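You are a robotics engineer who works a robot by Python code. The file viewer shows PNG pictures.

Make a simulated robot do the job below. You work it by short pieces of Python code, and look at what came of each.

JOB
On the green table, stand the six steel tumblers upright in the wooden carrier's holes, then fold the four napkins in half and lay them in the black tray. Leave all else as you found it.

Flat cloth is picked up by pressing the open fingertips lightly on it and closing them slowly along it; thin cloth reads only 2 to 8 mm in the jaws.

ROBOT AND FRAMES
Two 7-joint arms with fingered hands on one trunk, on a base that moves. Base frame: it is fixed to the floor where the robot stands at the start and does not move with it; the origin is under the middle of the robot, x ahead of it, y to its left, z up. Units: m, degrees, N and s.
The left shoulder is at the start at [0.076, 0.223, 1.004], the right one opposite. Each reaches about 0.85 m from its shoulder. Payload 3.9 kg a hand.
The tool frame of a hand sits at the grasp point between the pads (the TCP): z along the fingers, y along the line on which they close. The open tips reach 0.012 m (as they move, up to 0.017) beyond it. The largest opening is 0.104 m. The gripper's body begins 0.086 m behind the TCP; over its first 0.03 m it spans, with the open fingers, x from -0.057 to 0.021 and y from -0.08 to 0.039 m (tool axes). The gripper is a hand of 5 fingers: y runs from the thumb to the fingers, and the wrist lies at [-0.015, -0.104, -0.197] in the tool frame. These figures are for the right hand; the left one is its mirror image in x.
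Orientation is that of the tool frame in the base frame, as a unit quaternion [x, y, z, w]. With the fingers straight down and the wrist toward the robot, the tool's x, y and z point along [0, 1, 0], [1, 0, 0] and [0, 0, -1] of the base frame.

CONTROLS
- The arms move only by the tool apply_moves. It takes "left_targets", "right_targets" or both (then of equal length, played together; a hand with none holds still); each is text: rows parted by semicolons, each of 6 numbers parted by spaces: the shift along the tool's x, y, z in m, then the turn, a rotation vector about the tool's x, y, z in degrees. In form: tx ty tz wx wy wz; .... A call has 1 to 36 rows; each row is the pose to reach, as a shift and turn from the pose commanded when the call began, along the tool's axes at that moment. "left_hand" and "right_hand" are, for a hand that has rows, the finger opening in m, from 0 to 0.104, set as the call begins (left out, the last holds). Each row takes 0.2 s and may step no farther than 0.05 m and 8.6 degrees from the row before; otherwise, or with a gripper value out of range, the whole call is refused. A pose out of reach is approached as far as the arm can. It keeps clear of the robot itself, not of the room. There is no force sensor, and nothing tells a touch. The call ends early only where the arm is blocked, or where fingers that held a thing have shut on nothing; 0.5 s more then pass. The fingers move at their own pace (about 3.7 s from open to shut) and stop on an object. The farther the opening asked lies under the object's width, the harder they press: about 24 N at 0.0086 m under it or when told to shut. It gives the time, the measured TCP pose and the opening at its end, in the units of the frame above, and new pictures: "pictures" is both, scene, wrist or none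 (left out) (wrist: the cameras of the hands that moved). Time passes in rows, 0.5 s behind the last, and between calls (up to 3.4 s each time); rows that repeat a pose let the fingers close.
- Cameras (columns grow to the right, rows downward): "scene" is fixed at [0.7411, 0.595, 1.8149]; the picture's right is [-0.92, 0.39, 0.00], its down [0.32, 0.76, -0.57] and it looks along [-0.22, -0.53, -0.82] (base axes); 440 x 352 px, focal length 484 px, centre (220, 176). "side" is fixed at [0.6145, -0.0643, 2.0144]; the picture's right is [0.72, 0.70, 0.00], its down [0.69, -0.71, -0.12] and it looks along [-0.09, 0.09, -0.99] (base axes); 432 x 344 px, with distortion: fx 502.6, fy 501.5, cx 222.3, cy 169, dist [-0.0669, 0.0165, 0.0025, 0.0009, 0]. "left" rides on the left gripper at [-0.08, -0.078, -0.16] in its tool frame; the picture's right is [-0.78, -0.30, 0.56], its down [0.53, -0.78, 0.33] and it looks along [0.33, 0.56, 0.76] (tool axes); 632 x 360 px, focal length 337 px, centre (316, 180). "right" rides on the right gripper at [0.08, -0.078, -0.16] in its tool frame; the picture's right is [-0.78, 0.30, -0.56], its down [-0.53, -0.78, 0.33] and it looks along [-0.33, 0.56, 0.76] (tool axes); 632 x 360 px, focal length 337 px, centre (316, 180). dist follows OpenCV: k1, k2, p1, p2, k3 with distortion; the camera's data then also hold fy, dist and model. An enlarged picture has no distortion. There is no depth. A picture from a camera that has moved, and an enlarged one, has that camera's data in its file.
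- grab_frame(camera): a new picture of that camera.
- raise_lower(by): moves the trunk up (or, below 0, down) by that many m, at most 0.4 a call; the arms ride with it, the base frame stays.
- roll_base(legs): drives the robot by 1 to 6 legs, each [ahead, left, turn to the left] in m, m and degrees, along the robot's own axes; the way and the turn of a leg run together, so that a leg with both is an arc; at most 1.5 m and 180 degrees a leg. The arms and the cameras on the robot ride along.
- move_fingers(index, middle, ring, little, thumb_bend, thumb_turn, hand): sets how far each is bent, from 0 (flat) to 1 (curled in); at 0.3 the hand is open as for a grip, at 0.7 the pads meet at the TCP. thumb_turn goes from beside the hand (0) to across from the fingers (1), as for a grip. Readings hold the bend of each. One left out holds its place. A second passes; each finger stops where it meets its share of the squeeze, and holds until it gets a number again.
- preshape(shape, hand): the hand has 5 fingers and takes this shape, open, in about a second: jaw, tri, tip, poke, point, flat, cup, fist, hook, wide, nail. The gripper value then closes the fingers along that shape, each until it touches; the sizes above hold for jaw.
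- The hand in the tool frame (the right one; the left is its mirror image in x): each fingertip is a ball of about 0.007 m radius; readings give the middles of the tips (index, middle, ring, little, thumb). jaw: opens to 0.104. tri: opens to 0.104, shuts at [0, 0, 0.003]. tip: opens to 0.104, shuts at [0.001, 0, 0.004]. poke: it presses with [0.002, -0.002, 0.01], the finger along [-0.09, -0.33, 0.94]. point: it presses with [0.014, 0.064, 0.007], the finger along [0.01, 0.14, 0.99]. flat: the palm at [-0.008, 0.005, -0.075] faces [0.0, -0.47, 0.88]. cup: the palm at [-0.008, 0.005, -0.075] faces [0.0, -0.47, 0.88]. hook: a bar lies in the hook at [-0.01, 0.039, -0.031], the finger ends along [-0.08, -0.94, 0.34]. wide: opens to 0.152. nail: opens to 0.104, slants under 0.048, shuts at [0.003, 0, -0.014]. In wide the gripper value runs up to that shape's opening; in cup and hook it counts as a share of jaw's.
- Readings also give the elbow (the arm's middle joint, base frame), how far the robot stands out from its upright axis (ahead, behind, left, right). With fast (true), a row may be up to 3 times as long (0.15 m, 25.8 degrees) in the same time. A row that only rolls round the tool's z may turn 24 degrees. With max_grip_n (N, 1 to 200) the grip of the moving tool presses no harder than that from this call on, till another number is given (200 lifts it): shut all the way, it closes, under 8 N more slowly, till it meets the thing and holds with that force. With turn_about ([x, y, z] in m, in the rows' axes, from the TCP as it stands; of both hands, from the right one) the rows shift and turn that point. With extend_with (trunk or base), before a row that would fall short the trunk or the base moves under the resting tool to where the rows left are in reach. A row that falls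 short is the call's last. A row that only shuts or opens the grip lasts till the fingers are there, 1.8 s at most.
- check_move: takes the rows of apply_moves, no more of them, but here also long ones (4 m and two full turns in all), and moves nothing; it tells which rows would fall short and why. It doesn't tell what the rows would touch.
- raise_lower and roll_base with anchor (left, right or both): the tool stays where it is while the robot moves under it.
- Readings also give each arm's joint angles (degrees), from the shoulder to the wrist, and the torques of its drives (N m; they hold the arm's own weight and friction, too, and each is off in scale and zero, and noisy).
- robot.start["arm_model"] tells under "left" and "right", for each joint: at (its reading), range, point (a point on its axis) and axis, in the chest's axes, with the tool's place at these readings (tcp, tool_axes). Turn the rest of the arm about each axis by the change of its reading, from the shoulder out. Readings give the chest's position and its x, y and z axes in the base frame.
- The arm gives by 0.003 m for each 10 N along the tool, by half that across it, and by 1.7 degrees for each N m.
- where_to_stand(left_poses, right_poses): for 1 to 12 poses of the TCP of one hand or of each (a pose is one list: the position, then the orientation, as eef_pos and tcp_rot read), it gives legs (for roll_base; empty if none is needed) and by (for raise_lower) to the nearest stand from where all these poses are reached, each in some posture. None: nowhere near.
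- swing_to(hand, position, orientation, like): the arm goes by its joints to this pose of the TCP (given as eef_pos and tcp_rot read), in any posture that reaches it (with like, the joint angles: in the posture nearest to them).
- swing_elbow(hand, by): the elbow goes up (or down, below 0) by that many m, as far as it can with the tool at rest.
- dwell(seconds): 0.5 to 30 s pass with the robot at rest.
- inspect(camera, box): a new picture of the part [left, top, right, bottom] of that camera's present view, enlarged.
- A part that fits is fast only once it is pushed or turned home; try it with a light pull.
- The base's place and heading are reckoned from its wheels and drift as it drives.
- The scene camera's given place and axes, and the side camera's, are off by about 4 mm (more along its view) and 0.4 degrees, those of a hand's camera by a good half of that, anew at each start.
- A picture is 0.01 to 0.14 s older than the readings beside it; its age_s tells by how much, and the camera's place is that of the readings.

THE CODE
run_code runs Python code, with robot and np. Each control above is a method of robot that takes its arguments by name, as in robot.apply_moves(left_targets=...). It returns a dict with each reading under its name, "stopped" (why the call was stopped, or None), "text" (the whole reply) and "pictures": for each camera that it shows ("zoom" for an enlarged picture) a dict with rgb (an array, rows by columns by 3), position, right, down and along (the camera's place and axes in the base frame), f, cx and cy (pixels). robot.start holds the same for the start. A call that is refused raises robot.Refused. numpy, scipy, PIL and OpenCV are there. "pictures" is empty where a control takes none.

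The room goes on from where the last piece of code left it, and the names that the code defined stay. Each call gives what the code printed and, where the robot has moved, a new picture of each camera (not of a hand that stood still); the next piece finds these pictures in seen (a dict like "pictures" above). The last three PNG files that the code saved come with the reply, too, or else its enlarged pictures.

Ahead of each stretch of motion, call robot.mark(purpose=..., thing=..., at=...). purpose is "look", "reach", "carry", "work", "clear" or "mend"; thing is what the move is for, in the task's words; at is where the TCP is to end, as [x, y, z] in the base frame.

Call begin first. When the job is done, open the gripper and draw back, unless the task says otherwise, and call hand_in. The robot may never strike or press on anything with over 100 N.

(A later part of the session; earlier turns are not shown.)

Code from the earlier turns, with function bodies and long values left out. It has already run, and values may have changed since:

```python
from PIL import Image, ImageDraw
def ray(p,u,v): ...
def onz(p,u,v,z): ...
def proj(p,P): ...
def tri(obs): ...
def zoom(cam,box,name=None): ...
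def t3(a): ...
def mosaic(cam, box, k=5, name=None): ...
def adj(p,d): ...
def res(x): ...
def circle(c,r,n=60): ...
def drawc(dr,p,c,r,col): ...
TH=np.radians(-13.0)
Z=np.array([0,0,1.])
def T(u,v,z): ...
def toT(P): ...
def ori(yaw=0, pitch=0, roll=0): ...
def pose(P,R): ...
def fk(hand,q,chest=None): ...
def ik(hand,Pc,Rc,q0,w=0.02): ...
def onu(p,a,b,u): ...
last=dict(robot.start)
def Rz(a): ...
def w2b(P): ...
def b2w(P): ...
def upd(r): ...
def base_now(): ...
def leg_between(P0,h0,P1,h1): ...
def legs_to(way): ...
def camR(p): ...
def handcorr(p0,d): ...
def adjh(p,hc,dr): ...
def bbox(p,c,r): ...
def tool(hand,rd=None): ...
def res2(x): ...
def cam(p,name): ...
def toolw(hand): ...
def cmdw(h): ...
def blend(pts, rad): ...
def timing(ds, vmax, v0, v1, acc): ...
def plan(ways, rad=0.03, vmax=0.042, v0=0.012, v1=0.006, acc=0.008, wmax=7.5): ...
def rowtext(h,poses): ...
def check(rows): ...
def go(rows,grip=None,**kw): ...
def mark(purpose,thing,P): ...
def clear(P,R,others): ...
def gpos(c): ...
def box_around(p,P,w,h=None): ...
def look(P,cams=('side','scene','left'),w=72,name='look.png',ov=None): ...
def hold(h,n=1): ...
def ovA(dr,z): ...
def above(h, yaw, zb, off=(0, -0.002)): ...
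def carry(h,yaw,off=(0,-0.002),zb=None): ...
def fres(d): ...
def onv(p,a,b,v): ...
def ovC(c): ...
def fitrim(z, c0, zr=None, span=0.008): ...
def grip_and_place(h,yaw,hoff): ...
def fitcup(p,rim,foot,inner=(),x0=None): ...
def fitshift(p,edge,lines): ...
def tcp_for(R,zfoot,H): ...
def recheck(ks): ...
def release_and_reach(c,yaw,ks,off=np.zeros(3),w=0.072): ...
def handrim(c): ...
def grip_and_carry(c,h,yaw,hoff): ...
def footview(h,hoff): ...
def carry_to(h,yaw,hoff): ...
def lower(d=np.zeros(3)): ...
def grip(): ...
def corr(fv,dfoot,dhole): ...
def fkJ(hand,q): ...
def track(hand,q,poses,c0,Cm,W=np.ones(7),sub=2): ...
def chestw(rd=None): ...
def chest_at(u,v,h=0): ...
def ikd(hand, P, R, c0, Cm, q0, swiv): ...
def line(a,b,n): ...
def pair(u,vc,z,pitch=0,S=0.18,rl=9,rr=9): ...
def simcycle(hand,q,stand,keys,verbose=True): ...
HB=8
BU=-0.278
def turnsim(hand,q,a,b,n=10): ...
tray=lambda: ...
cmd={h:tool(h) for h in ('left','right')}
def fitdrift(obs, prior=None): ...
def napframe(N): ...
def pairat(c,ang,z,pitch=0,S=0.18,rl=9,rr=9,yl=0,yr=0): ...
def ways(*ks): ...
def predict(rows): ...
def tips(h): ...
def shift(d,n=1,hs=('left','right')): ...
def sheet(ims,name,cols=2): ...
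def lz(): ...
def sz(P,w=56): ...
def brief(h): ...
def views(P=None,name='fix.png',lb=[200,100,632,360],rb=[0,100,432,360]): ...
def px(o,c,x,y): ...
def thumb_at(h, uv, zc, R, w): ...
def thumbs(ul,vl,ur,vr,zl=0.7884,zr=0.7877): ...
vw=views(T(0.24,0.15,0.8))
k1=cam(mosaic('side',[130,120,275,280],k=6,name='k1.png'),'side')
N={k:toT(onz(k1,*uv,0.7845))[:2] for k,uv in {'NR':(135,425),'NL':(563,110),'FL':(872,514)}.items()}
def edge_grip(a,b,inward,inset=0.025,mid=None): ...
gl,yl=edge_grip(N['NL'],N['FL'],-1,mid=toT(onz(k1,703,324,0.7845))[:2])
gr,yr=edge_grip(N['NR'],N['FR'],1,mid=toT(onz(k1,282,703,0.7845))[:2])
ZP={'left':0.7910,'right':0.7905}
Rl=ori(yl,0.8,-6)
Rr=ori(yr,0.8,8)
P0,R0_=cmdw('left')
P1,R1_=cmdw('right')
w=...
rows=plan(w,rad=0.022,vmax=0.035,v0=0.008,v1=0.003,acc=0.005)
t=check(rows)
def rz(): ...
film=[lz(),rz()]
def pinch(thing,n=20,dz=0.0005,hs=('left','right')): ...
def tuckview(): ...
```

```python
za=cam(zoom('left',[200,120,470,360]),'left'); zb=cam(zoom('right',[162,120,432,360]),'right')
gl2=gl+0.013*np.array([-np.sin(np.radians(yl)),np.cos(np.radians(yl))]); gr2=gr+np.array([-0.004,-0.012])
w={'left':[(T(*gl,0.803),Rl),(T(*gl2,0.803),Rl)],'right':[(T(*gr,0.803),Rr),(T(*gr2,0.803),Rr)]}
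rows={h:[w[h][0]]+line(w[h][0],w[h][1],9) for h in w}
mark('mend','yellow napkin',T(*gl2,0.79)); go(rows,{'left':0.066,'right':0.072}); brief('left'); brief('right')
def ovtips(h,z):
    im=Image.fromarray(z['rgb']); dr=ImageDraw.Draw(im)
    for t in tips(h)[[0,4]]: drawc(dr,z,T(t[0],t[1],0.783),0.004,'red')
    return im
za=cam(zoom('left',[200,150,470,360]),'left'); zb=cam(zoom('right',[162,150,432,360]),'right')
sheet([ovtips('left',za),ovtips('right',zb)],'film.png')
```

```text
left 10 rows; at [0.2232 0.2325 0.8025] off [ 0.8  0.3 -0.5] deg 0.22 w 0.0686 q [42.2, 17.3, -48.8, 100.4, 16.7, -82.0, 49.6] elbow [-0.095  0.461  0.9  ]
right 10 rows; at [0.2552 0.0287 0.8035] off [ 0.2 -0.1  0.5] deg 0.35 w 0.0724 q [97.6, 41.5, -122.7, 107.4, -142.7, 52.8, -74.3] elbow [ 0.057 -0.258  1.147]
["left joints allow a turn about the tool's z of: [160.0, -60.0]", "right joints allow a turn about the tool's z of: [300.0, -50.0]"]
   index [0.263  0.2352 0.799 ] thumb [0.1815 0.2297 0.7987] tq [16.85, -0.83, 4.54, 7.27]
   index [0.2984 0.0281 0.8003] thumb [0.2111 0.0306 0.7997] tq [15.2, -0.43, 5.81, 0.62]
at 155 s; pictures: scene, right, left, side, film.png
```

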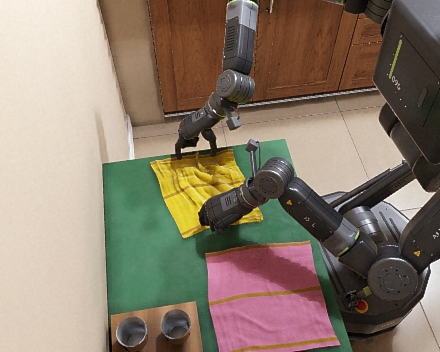

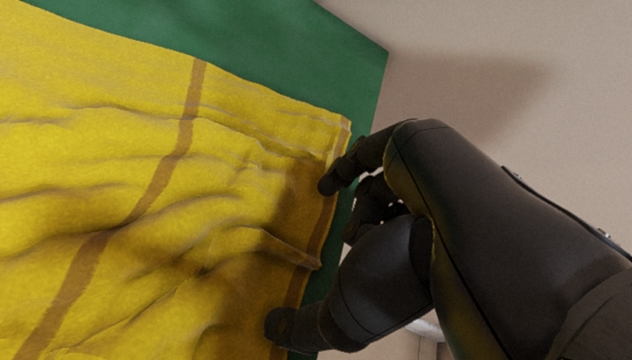

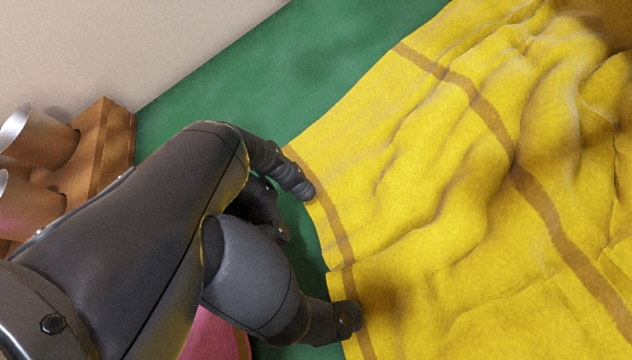

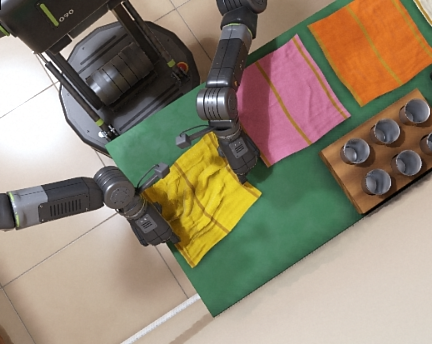

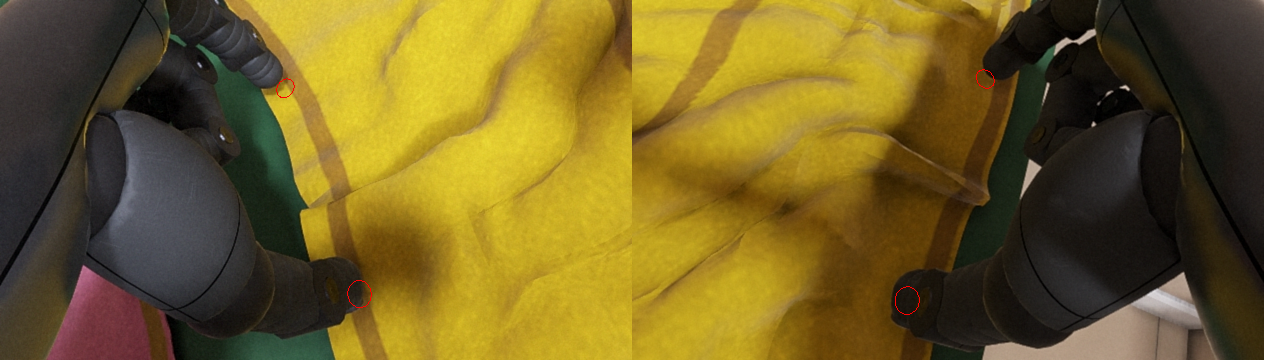

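```python
Rl=ori(yl-6,0.3,-6); Rr=ori(yr+4,0.3,8); gl3=gl2+np.array([0,-0.002]); gr3=gr2+np.array([0,-0.005])
rows=plan({'left':[(T(*gl3,0.7915),Rl)],'right':[(T(*gr3,0.7905),Rr)]},vmax=0.006,v0=0.004,v1=0.002,acc=0.002,wmax=3)
go(rows); brief('left'); brief('right'); film=[]
def step(w,dz,n=1,hs=('left','right')):
    go({h:[(cmdw(h)[0]+dz*Z,cmdw(h)[1])]*n for h in hs},{h:w for h in hs},max_grip_n=6); print('t',last['time'])
    for h in hs: brief(h)
step(0.05,-0.0003,4); film+=[lz(),rz()]
step(0.032,-0.0006,4); film+=[lz(),rz()]
sheet(film,'film.png')
```

```text
left 4 rows; at [0.2223 0.2307 0.7926] off [-0.   0.6  1.1] deg 0.3 w 0.057 q [42.4, 18.4, -49.3, 98.6, 21.1, -77.9, 43.8] elbow [-0.095  0.468  0.902]
right 4 rows; at [0.2552 0.0244 0.7919] off [0.3 0.5 1.4] deg 0.21 w 0.0724 q [97.0, 42.3, -123.9, 105.6, -142.7, 47.7, -78.5] elbow [ 0.055 -0.262  1.144]
["left joints allow a turn about the tool's z of: [150.0, -70.0]", "right joints allow a turn about the tool's z of: [300.0, -50.0]"]
   index [0.2546 0.2291 0.7886] thumb [0.1848 0.2318 0.789 ] tq [15.02, 0.06, 4.18, 4.78]
   index [0.2983 0.0269 0.7882] thumb [0.2105 0.0252 0.7884] tq [13.99, -0.82, 4.44, 0.07]
left 4 rows; at [0.2217 0.2306 0.7927] off [-0.5  0.7  1.5] deg 0.39 w 0.0392 q [42.5, 18.4, -49.3, 98.5, 21.2, -78.1, 43.7] elbow [-0.095  0.467  0.903]
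right 4 rows; at [0.2542 0.0248 0.7923] off [-0.6  1.1  2.1] deg 0.1 w 0.0406 q [97.0, 42.3, -123.9, 105.7, -142.8, 47.8, -78.4] elbow [ 0.055 -0.262  1.144]
["left joints allow a turn about the tool's z of: [150.0, -70.0]", "right joints allow a turn about the tool's z of: [300.0, -50.0]"]
t 158.3
   index [0.2467 0.2296 0.789 ] thumb [0.1907 0.2317 0.7898] tq [15.23, -0.36, 3.63, 5.55]
   index [0.2778 0.0259 0.7895] thumb [0.2246 0.0239 0.7888] tq [13.85, -0.28, 4.84, 0.13]
STOPPED: stopped in row 4 (left hand): the held thing left the tool; the commanded pose is now the measured one
  command reset
left 4 rows; at [0.2235 0.2301 0.793 ] off [ 1.1 -0.2  2.4] deg 0.28 w 0.0329 q [42.5, 18.3, -49.2, 98.5, 21.0, -78.0, 43.8] elbow [-0.095  0.467  0.902]
  command reset
right 4 rows; at [0.2546 0.0243 0.7926] off [-0.3  0.5  3. ] deg 0.1 w 0.0255 q [97.1, 42.4, -123.8, 106.0, -142.8, 48.0, -78.4] elbow [ 0.054 -0.262  1.144]
["left joints allow a turn about the tool's z of: [140.0, -70.0]", "right joints allow a turn about the tool's z of: [300.0, -40.0]", 'stopped in row 4 (left hand): the held thing left the tool; the commanded pose is now the measured one']
t 160.1
   index [0.2504 0.2295 0.7892] thumb [0.199  0.2306 0.7898] tq [14.56, 0.2, 4.05, 6.6]
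   index [0.2711 0.0257 0.7902] thumb [0.2334 0.0248 0.7894] tq [14.05, -0.04, 5.56, 0.71]
at 160 s; pictures: scene, right, left, side, film.png
```

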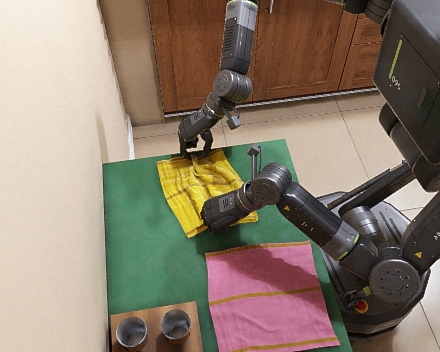

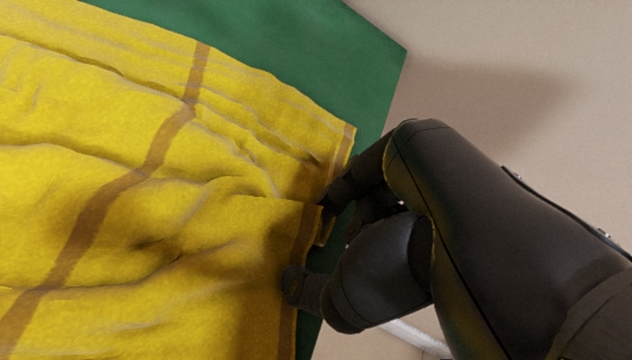

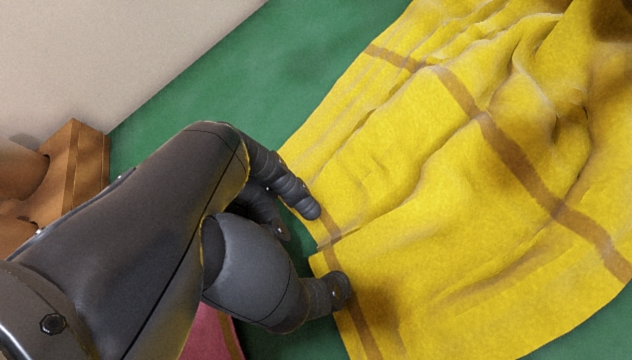

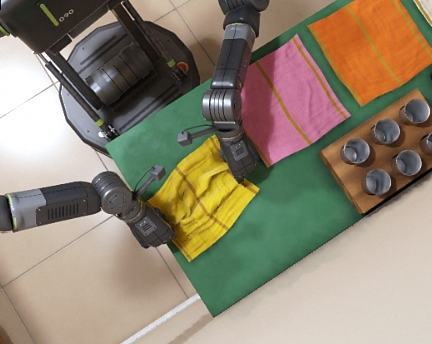

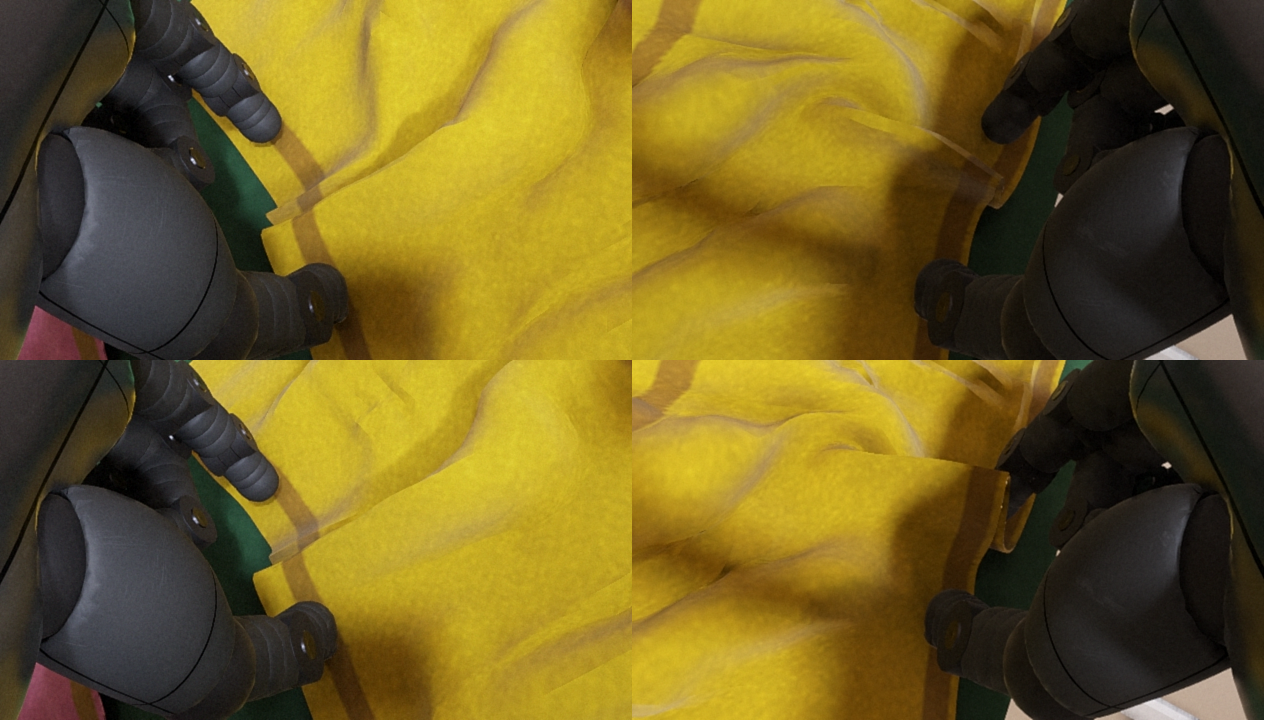

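```python
def press_rows(d0,d1,n,hs=('left','right')):
    out={}
    for h in hs:
        Pm,_=toolw(h); P,R=cmdw(h); out[h]=[(np.r_[P[:2],Pm[2]-(d0+(d1-d0)*t)],R) for t in np.linspace(0,1,n)]
    return out
mark('work','yellow napkin',cmdw('left')[0])
go(press_rows(0.0025,0.0035,10),{'left':0.0,'right':0.0},max_grip_n=6); print(last['time']); brief('left'); brief('right'); tuckview()
```

```text
left 10 rows; at [0.2216 0.2306 0.7927] off [-1.7  0.9  3.2] deg 0.16 w 0.0 q [42.4, 18.3, -49.2, 98.4, 21.1, -78.0, 43.7] elbow [-0.095  0.467  0.902]
right 10 rows; at [0.2529 0.025  0.7915] off [-1.5  1.1  2.4] deg 0.0 w 0.0129 q [96.8, 42.2, -123.8, 105.7, -142.9, 47.9, -78.3] elbow [ 0.055 -0.262  1.143]
["left joints allow a turn about the tool's z of: [140.0, -70.0]", "right joints allow a turn about the tool's z of: [310.0, -50.0]"]
162.7
   index [0.2186 0.228  0.7908] thumb [0.2035 0.2307 0.7898] tq [13.93, -0.39, 3.39, 4.43]
   index [0.2581 0.0275 0.7904] thumb [0.2399 0.0249 0.7902] tq [13.29, -0.48, 4.57, -0.63]
at 163 s; pictures: scene, right, left, side, film.png
```

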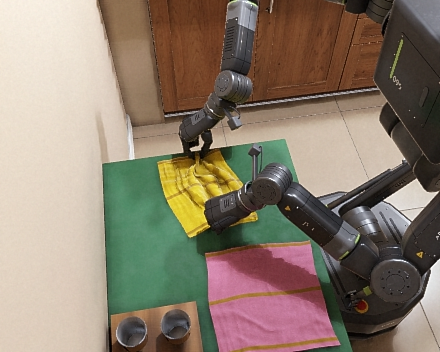

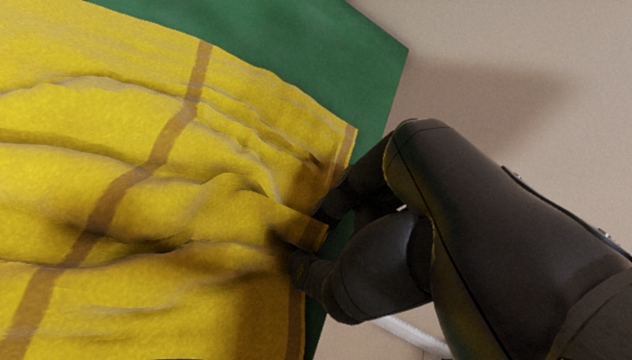

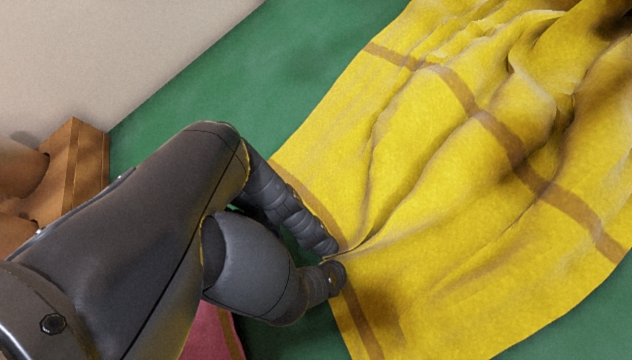

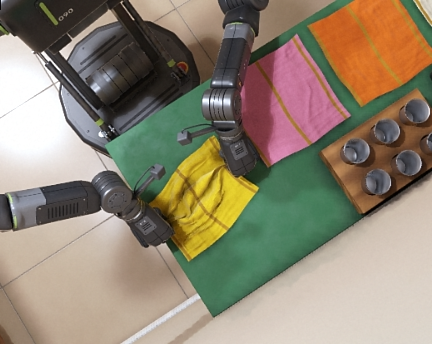

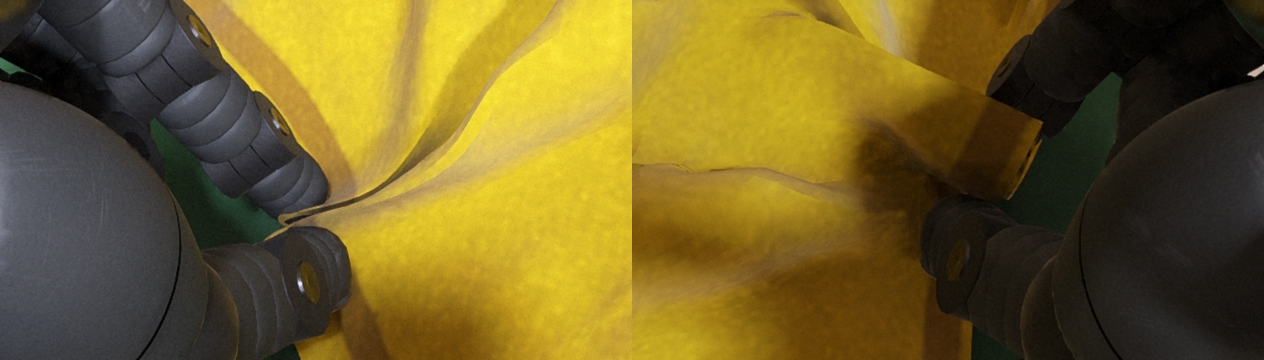

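```python
rows=plan({h:[(cmdw(h)[0]+0.035*Z,cmdw(h)[1])] for h in ('left','right')},vmax=0.008,v0=0.003,v1=0.004,acc=0.002)
go(rows); brief('left'); brief('right'); tuckview()
```

```text
left 6 rows; at [0.2229 0.2304 0.8232] off [-0.5  0.4 -1.3] deg 0.16 w 0.0 q [44.8, 18.0, -47.9, 101.1, 22.7, -82.6, 43.6] elbow [-0.086  0.467  0.911]
right 6 rows; at [0.2553 0.0243 0.8241] off [ 0.7 -0.1  0. ] deg 0.11 w 0.0053 q [101.2, 43.7, -123.1, 108.5, -138.3, 49.7, -81.4] elbow [ 0.05  -0.269  1.162]
["left joints allow a turn about the tool's z of: [160.0, -60.0]", "right joints allow a turn about the tool's z of: [300.0, -40.0]"]
   index [0.2199 0.2278 0.8213] thumb [0.2048 0.2305 0.8202] tq [17.83, -1.01, 5.05, 6.25]
   index [0.2608 0.0255 0.8212] thumb [0.2459 0.0239 0.8225] tq [14.7, -0.83, 5.94, 0.4]
at 164 s; pictures: scene, right, left, side, film.png
```

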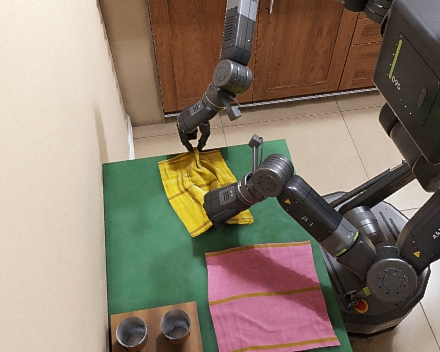

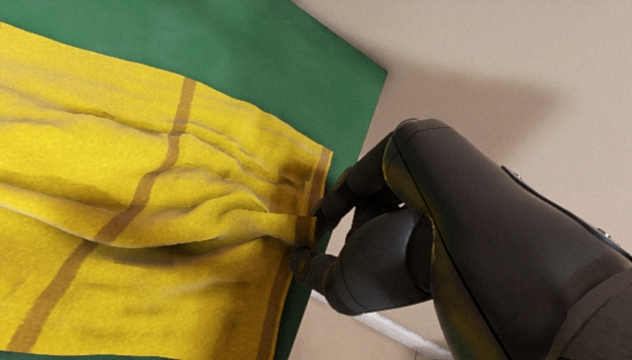

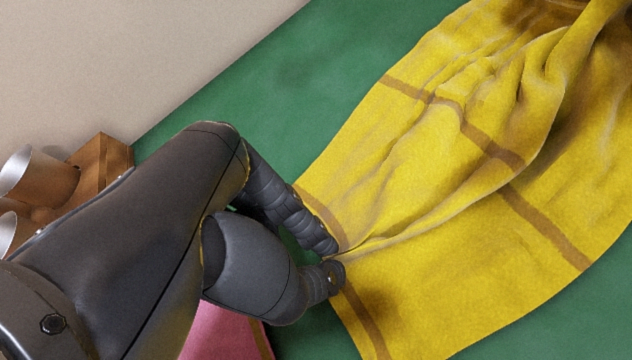

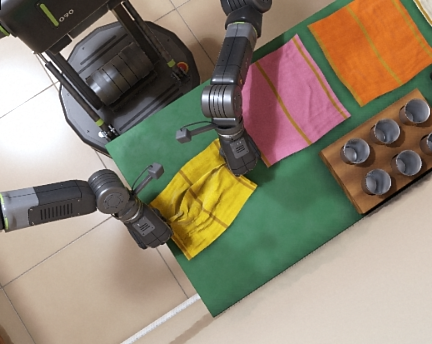

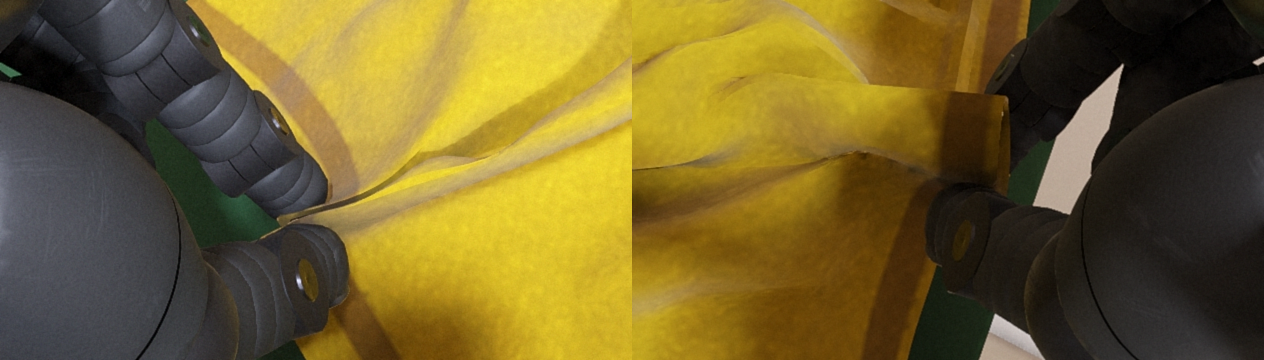

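```python
def pinchpt(h):
    t=tips(h); return (t[0]+t[4])/2
pl,pr=pinchpt('left'),pinchpt('right'); print(pl,pr,np.linalg.norm(pl-pr))
OFFP={h:toolw(h)[1].T@(T(*pinchpt(h))-toolw(h)[0]) for h in ('left','right')}; print(OFFP)
def hp(u,vc,z,pitch=0,S=0.21,rl=3,rr=6,ang=0,yl=0,yr=0):
    # both pinch points (middle between the tips) on a line along the table
    k=pairat((u,vc),ang,z,pitch,S,rl,rr,yl,yr); return {h:(k[h][0]-k[h][1]@OFFP[h],k[h][1]) for h in k}
Pb,hb=base_now(); now=[*toT(Pb)[:2],np.degrees(hb-TH)]; print(now)
for name,k in (('low',lambda vb:hp(0.22,vb+0.17,0.94,5)),('high',lambda vb:hp(0.35,vb+0.19,1.02,5))):
  for BV in (0.69,):
    print(name,BV)
    for h in ('left','right'):
        q=simcycle(h,np.array(last[h+'_joint angles']),now,[('up',hp(0.23,0.13,0.92,3)),('ride',k(now[1]))])
        q=simcycle(h,q,(BU,BV,HB),[('far',hp(0.44,0.935,0.93,8)),('near',hp(0.36,0.935,0.80,12)),('back',hp(0.25,0.93,0.87,5))])
```

```text
[0.2124 0.2291 0.8207] [0.2533 0.0247 0.8219] 0.20853906737338718
{'left': array([-0.0014, -0.0105,  0.0026]), 'right': array([ 0.0001, -0.0019,  0.0022])}
[np.float64(-0.2857546795781927), np.float64(0.12493775451810975), np.float64(7.724100917417183)]
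low 0.69
  up       [ 56.  16. -45. 104.  25. -96.  44.] margin J6 19 elbow [-0.04  0.46  0.95] vmax 0.464
  ride     [ 51.  37. -30. 108.  40. -88.  31.] margin J6 20 elbow [-0.1   0.56  0.96] vmax 0.563
  far      [ 79.  15. -33.  32.  43. -57.  -5.] margin J6 29 elbow [0.02 1.03 1.07] vmax 1.124
  near     [ 50.  27. -32.  66.  39. -50.   8.] margin J4 36 elbow [-0.07  1.09  0.94] vmax 1.086
  back     [ 44.  41. -28.  97.  42. -73.  20.] margin J6 42 elbow [-0.13  1.14  0.95] vmax 1.143
  up       [ 115.   46. -120.  119. -128.   62.  -83.] margin J3 24 elbow [ 0.03 -0.28  1.21] vmax -0.274
  ride     [ 112.   17. -112.  107. -122.   72.  -72.] margin J4 25 elbow [ 0.09 -0.13  1.23] vmax -0.132
  far      [  96.  -10. -108.   30. -109.   51. -117.] margin J2 13 elbow [0.09 0.59 1.14] vmax 0.589
  near     [  91.   -3. -121.   60. -135.   52.  -76.] margin J2 15 elbow [0.1  0.55 1.11] vmax 0.578
  back     [ 103.    4. -115.   89. -126.   67.  -70.] margin J2 21 elbow [0.11 0.51 1.18] vmax 0.545
high 0.69
  up       [ 56.  16. -45. 104.  25. -96.  44.] margin J6 19 elbow [-0.04  0.46  0.95] vmax 0.464
  ride     [ 74.  23. -33.  70.  41. -84.  15.] margin J6 20 elbow [-0.01  0.51  1.05] vmax 0.506
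  far      [ 79.  15. -33.  32.  43. -57.  -5.] margin J4 30 elbow [0.02 1.03 1.07] vmax 1.071
  near     [ 50.  27. -31.  66.  38. -50.   7.] margin J4 36 elbow [-0.07  1.08  0.94] vmax 1.084
  back     [ 43.  40. -27.  97.  42. -73.  20.] margin J6 42 elbow [-0.13  1.14  0.95] vmax 1.141
  up       [ 115.   46. -120.  119. -128.   62.  -83.] margin J3 24 elbow [ 0.03 -0.28  1.21] vmax -0.274
  ride     [ 114.   10. -109.   72. -106.   63. -101.] margin J4 28 elbow [ 0.09 -0.09  1.24] vmax -0.090
  far      [  97.  -10. -110.   30. -107.   50. -117.] margin J2 13 elbow [0.09 0.59 1.14] vmax 0.590
  near     [  92.   -4. -123.   60. -133.   51.  -75.] margin J2 15 elbow [0.1  0.55 1.11] vmax 0.580
  back     [ 105.    3. -117.   89. -125.   65.  -68.] margin J2 20 elbow [0.1  0.52 1.19] vmax 0.549
at 164 s; pictures: none, as the robot has not moved
```

```python
rows=plan(ways(hp(0.232,0.128,0.93,3,S=0.209,rl=5,rr=7,ang=4),hp(0.35,now[1]+0.18,1.015,5)),rad=0.06,vmax=0.028,v0=0.006,v1=0.005,acc=0.004); predict(rows); t=check(rows); print(t)
if t.startswith('every'):
    mark('work','yellow napkin',T(0.35,0.30,1.015)); go(rows); brief('left'); brief('right')
tuckview(); vw=views(T(0.35,0.305,0.95),lb=[232,0,632,360],rb=[0,0,400,360])
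```

```text
left 17 rows, margin J6 20 elbow end [-0.01  0.5   1.05] elbow vmax 0.501 wrist vmax 0.437
right 17 rows, margin J3 24 elbow end [ 0.09 -0.1   1.25] elbow vmax -0.098 wrist vmax 0.164
cameras apart 0.071
every row is in reach
left 17 rows; at [0.3596 0.4129 1.0174] off [-0.2  1.6 -1. ] deg 0.47 w 0.0 q [72.5, 22.0, -33.1, 71.8, 39.2, -83.0, 16.9] elbow [-0.014  0.503  1.045]
right 17 rows; at [0.3517 0.2002 1.0172] off [ 0.   0.6 -0.2] deg 0.38 w 0.0035 q [114.2, 12.4, -111.1, 75.0, -106.5, 61.2, -99.6] elbow [ 0.084 -0.1    1.248]
["left joints allow a turn about the tool's z of: [60.0, -90.0]", "right joints allow a turn about the tool's z of: [70.0, -50.0]"]
   index [0.357  0.4103 1.0151] thumb [0.3435 0.4124 1.0132] tq [23.51, -0.14, 4.64, 5.87]
   index [0.3585 0.2009 1.0139] thumb [0.3434 0.1999 1.0133] tq [18.78, 0.75, 5.68, -2.33]
at 169 s; pictures: scene, right, left, side, film.png, fix.png
```

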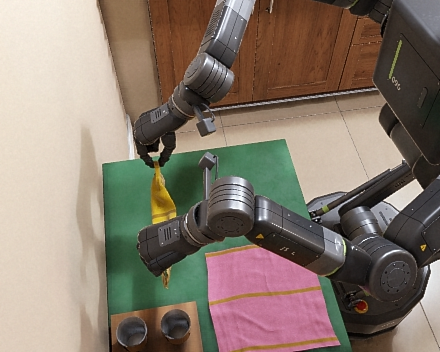

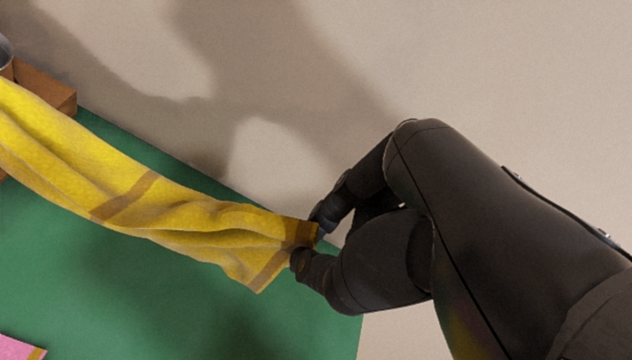

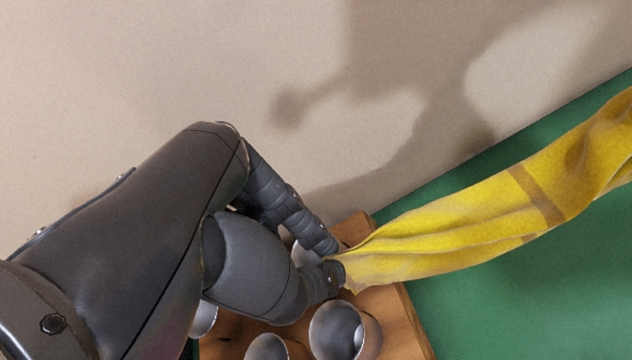

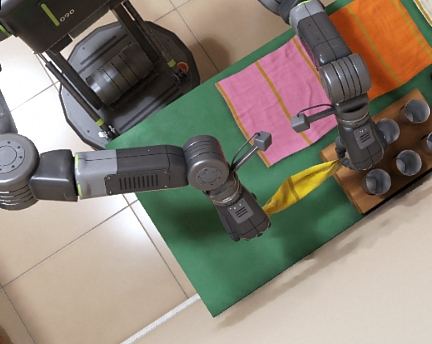

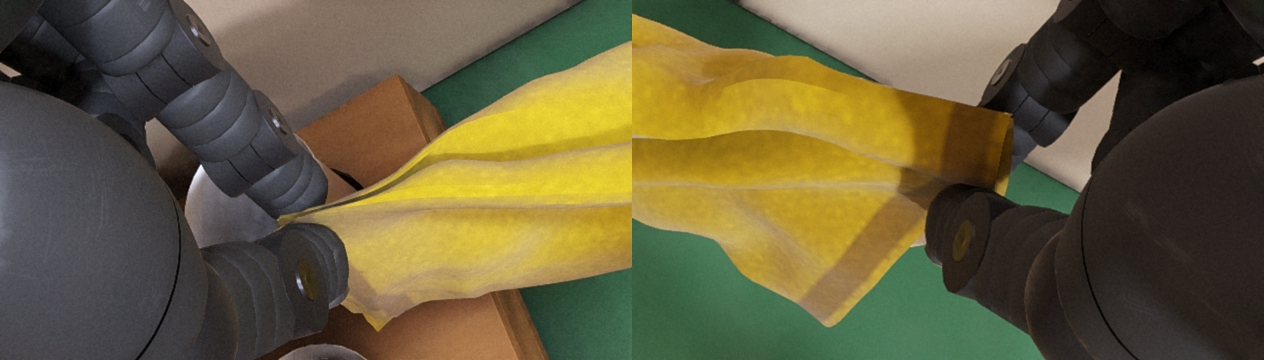

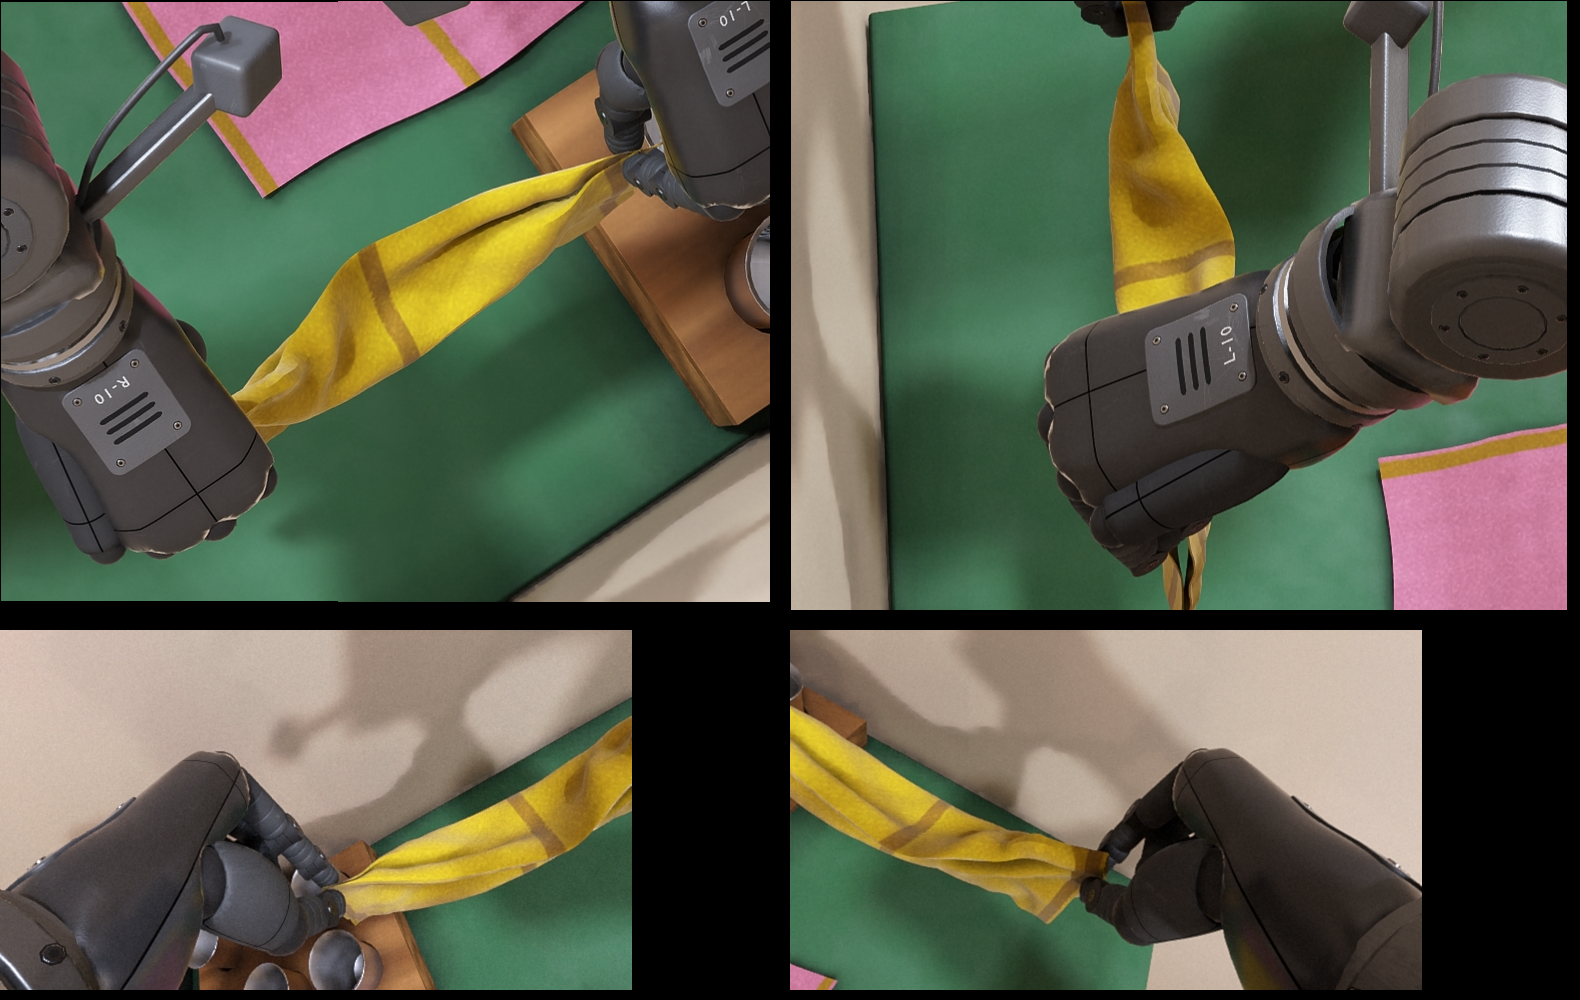

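```python
print('NR',toT(onu(*px(vw,'right',1047,922),0.343)),'NL',toT(onu(*px(vw,'left',352,922),0.343)))
for n,obs in {'stripe near':[px(vw,'side',366,247),px(vw,'left',553,862),px(vw,'right',890,848)],'stripe far':[px(vw,'side',411,364),px(vw,'scene',1116,276),px(vw,'left',513,797),px(vw,'right',942,803)]}.items():
    X,e=tri(obs); print(n,toT(X),e)
c0_,Cm_=chestw(); BV=0.70
for sw in (25,15,8):
    q=np.array(last['left_joint angles'])
    q,e,W=ikd('left',*toolw('left'),c0_,Cm_,q,sw); print('swivel',sw,np.round(q),toT(W[3]),'dz',W[3][2]-last['left_elbow'][2])
    q=simcycle('left',q,(BU,BV,HB),[('far',hp(0.44,0.935,0.93,8)),('near',hp(0.36,0.935,0.80,12)),('back',hp(0.27,0.93,0.87,5)),('orange',hp(0.148,0.722,0.79)),('white',hp(0.148,0.98,0.79,rl=-5))])
```

```text
NR [0.343  0.1966 0.9284] NL [0.343  0.4199 0.9774]
stripe near [0.3247 0.3055 0.9785] [0.0009, 0.0008, 0.0009]
stripe far [0.3729 0.2975 0.9655] [0.0031, 0.0027, 0.001, 0.0043]
swivel 25 [ 69.  15. -21.  71.  29. -87.  10.] [-0.0045  0.4695  1.0238] dz -0.02123834638027655
  far      [ 77.  11. -20.  34.  31. -60.  -7.] margin J6 30 elbow [0.02 1.02 1.06] vmax 1.042
  near     [ 46.  19. -17.  67.  30. -55.  -0.] margin J2 36 elbow [-0.07  1.06  0.92] vmax 1.057
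  back     [ 42.  27. -15.  93.  32. -80.   9.] margin J6 35 elbow [-0.1   1.09  0.91] vmax 1.092
  orange   [ 24.  13. -34. 116.   7. -91.  32.] margin J6 24 elbow [-0.16  1.    0.84] vmax 1.086
  white    [ 18.  40. -11. 110.  32. -76.  12.] margin J6 25 elbow [-0.23  1.14  0.89] vmax 1.141
swivel 15 [ 67.  10. -12.  71.  21. -90.   4.] [0.0011 0.4428 1.0139] dz -0.0311035449518271
  far      [ 76.   9. -11.  34.  24. -61. -10.] margin J6 28 elbow [0.03 1.01 1.05] vmax 1.017
  near     [ 45.  14.  -8.  67.  25. -58.  -7.] margin J2 33 elbow [-0.07  1.03  0.91] vmax 1.029
  back     [ 40.  19.  -6.  93.  26. -84.   2.] margin J6 31 elbow [-0.1   1.05  0.9 ] vmax 1.054
  orange   [ 19.   5. -26. 116.   1. -91.  22.] margin J6 24 elbow [-0.18  0.96  0.82] vmax 1.046
  white    [ 16.  29.  -2. 110.  27. -82.   1.] margin J6 24 elbow [-0.22  1.09  0.86] vmax 1.094
swivel 8 [ 67.   6.  -6.  71.  15. -91.   0.] [0.0048 0.4232 1.0099] dz -0.035132248195507865
  far      [ 76.   7.  -4.  34.  18. -62. -12.] margin J6 26 elbow [0.03 1.01 1.05] vmax 1.006
  near     [ 45.  10.  -1.  67.  21. -60. -11.] margin J2 30 elbow [-0.06  1.01  0.9 ] vmax 1.011
  back     [ 40.  13.  -0.  93.  21. -87.  -4.] margin J6 28 elbow [-0.09  1.03  0.89] vmax 1.027
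  orange   [ 16.  -1. -21. 116.  -3. -91.  14.] margin J2 22 elbow [-0.19  0.92  0.82] vmax 1.017
  white    [ 17.  22.   4. 110.  23. -85.  -6.] margin J6 24 elbow [-0.21  1.06  0.84] vmax 1.059
at 169 s; pictures: none, as the robot has not moved
```

```python
mark('carry','yellow napkin',T(0.35,0.88,1.04))
r=upd(robot.swing_elbow(hand='left',by=-0.034)); print(last['left_joint angles'],toT(b2w(last['left_elbow'])),last['stands out'])
cmd['left']=tool('left')
SS=0.214
rows=plan(ways(hp(0.345,now[1]+0.18,1.04,5,S=SS)),vmax=0.012,v0=0.006,v1=0.006); t=check(rows); print(t); go(rows)
ev=toT(b2w(last['left_elbow']))[1]-now[1]+BV; print('elbow will be at',ev)
if ev<1.05:
    lg=legs_to([(BU,BV,HB)]); print(lg)
    r=upd(robot.roll_base(legs=lg)); cmd={h:tool(h) for h in ('left','right')}
    Pb,hb=base_now(); now=[*toT(Pb)[:2],np.degrees(hb-TH)]; print(now,last['time']); brief('left'); brief('right'); tuckview()
```

```text
[67.6, 11.5, -15.0, 71.7, 23.7, -89.3, 6.4] [-0.002   0.4522  1.017 ] [0.72, 0.39, 0.35, 0.35]
every row is in reach
left 3 rows; at [0.355  0.4134 1.0431] off [-0.2 -0.  -0.3] deg 0.4 w 0.0 q [71.3, 13.5, -17.9, 71.5, 27.1, -91.7, 7.8] elbow [0.002 0.462 1.036]
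right 3 rows; at [0.3466 0.1975 1.0423] off [-0.1 -0.  -0.1] deg 0.39 w 0.0035 q [116.6, 13.1, -109.7, 75.6, -104.4, 63.2, -101.2] elbow [ 0.08  -0.105  1.259]
["left joints allow a turn about the tool's z of: [60.0, -90.0]", "right joints allow a turn about the tool's z of: [70.0, -50.0]"]
elbow will be at 1.0374339164047277
[[0.0863, 0.5686, 0.28]]
[np.float64(-0.2834611215377148), np.float64(0.6919285741893942), np.float64(9.124100917417184)] 175.3
   index [0.3512 0.9877 1.0411] thumb [0.3377 0.9898 1.0393] tq [23.3, 0.8, 2.59, 6.83]
   index [0.3561 0.7758 1.0385] thumb [0.341  0.7747 1.0379] tq [17.74, 0.09, 5.57, -3.06]
at 176 s; pictures: scene, right, left, side, film.png
```

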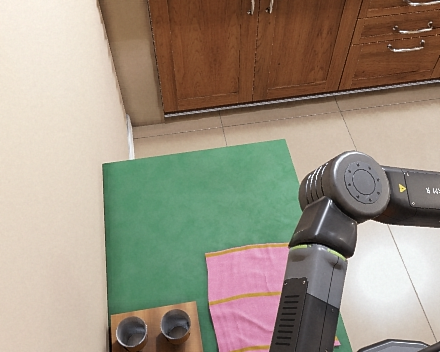

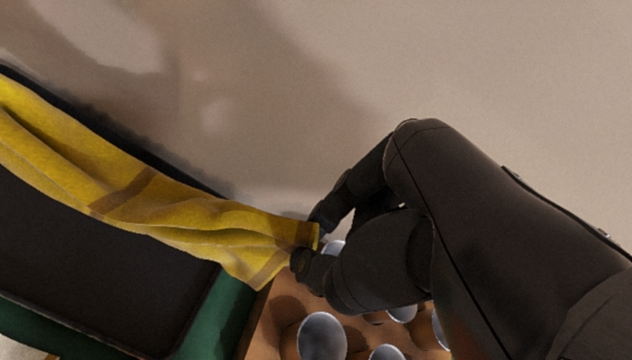

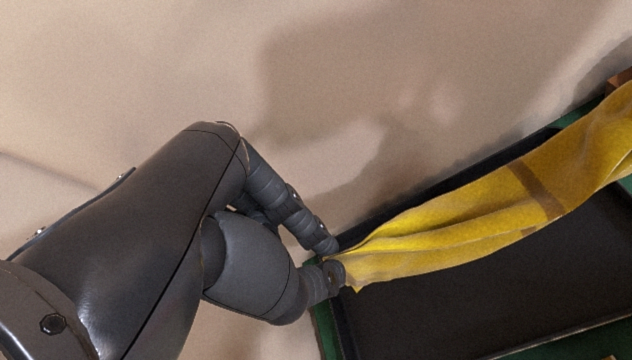

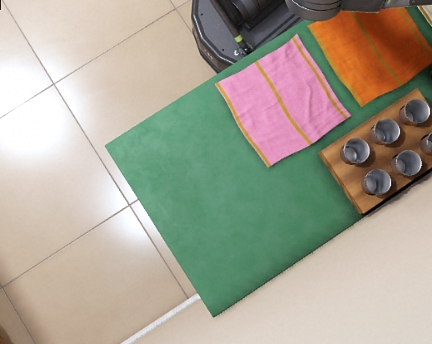

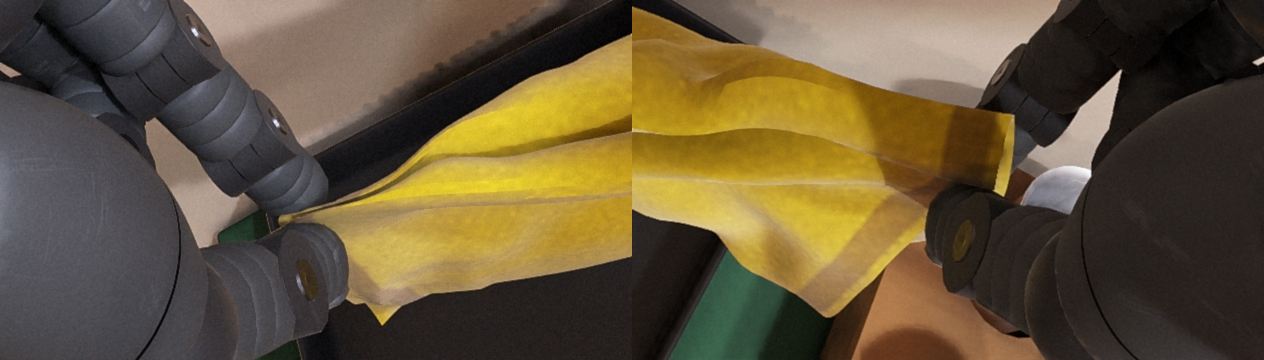

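```python
t1r=mosaic('right',[0,40,480,360],k=3,name='t1r.png'); t1l=mosaic('left',[280,40,632,360],k=3,name='t1l.png')
t1s=cam(mosaic('side',[310,70,432,215],k=6,name='t1s.png'),'side')
```

```text
at 176 s; pictures: t1r.png, t1l.png, t1s.png
```

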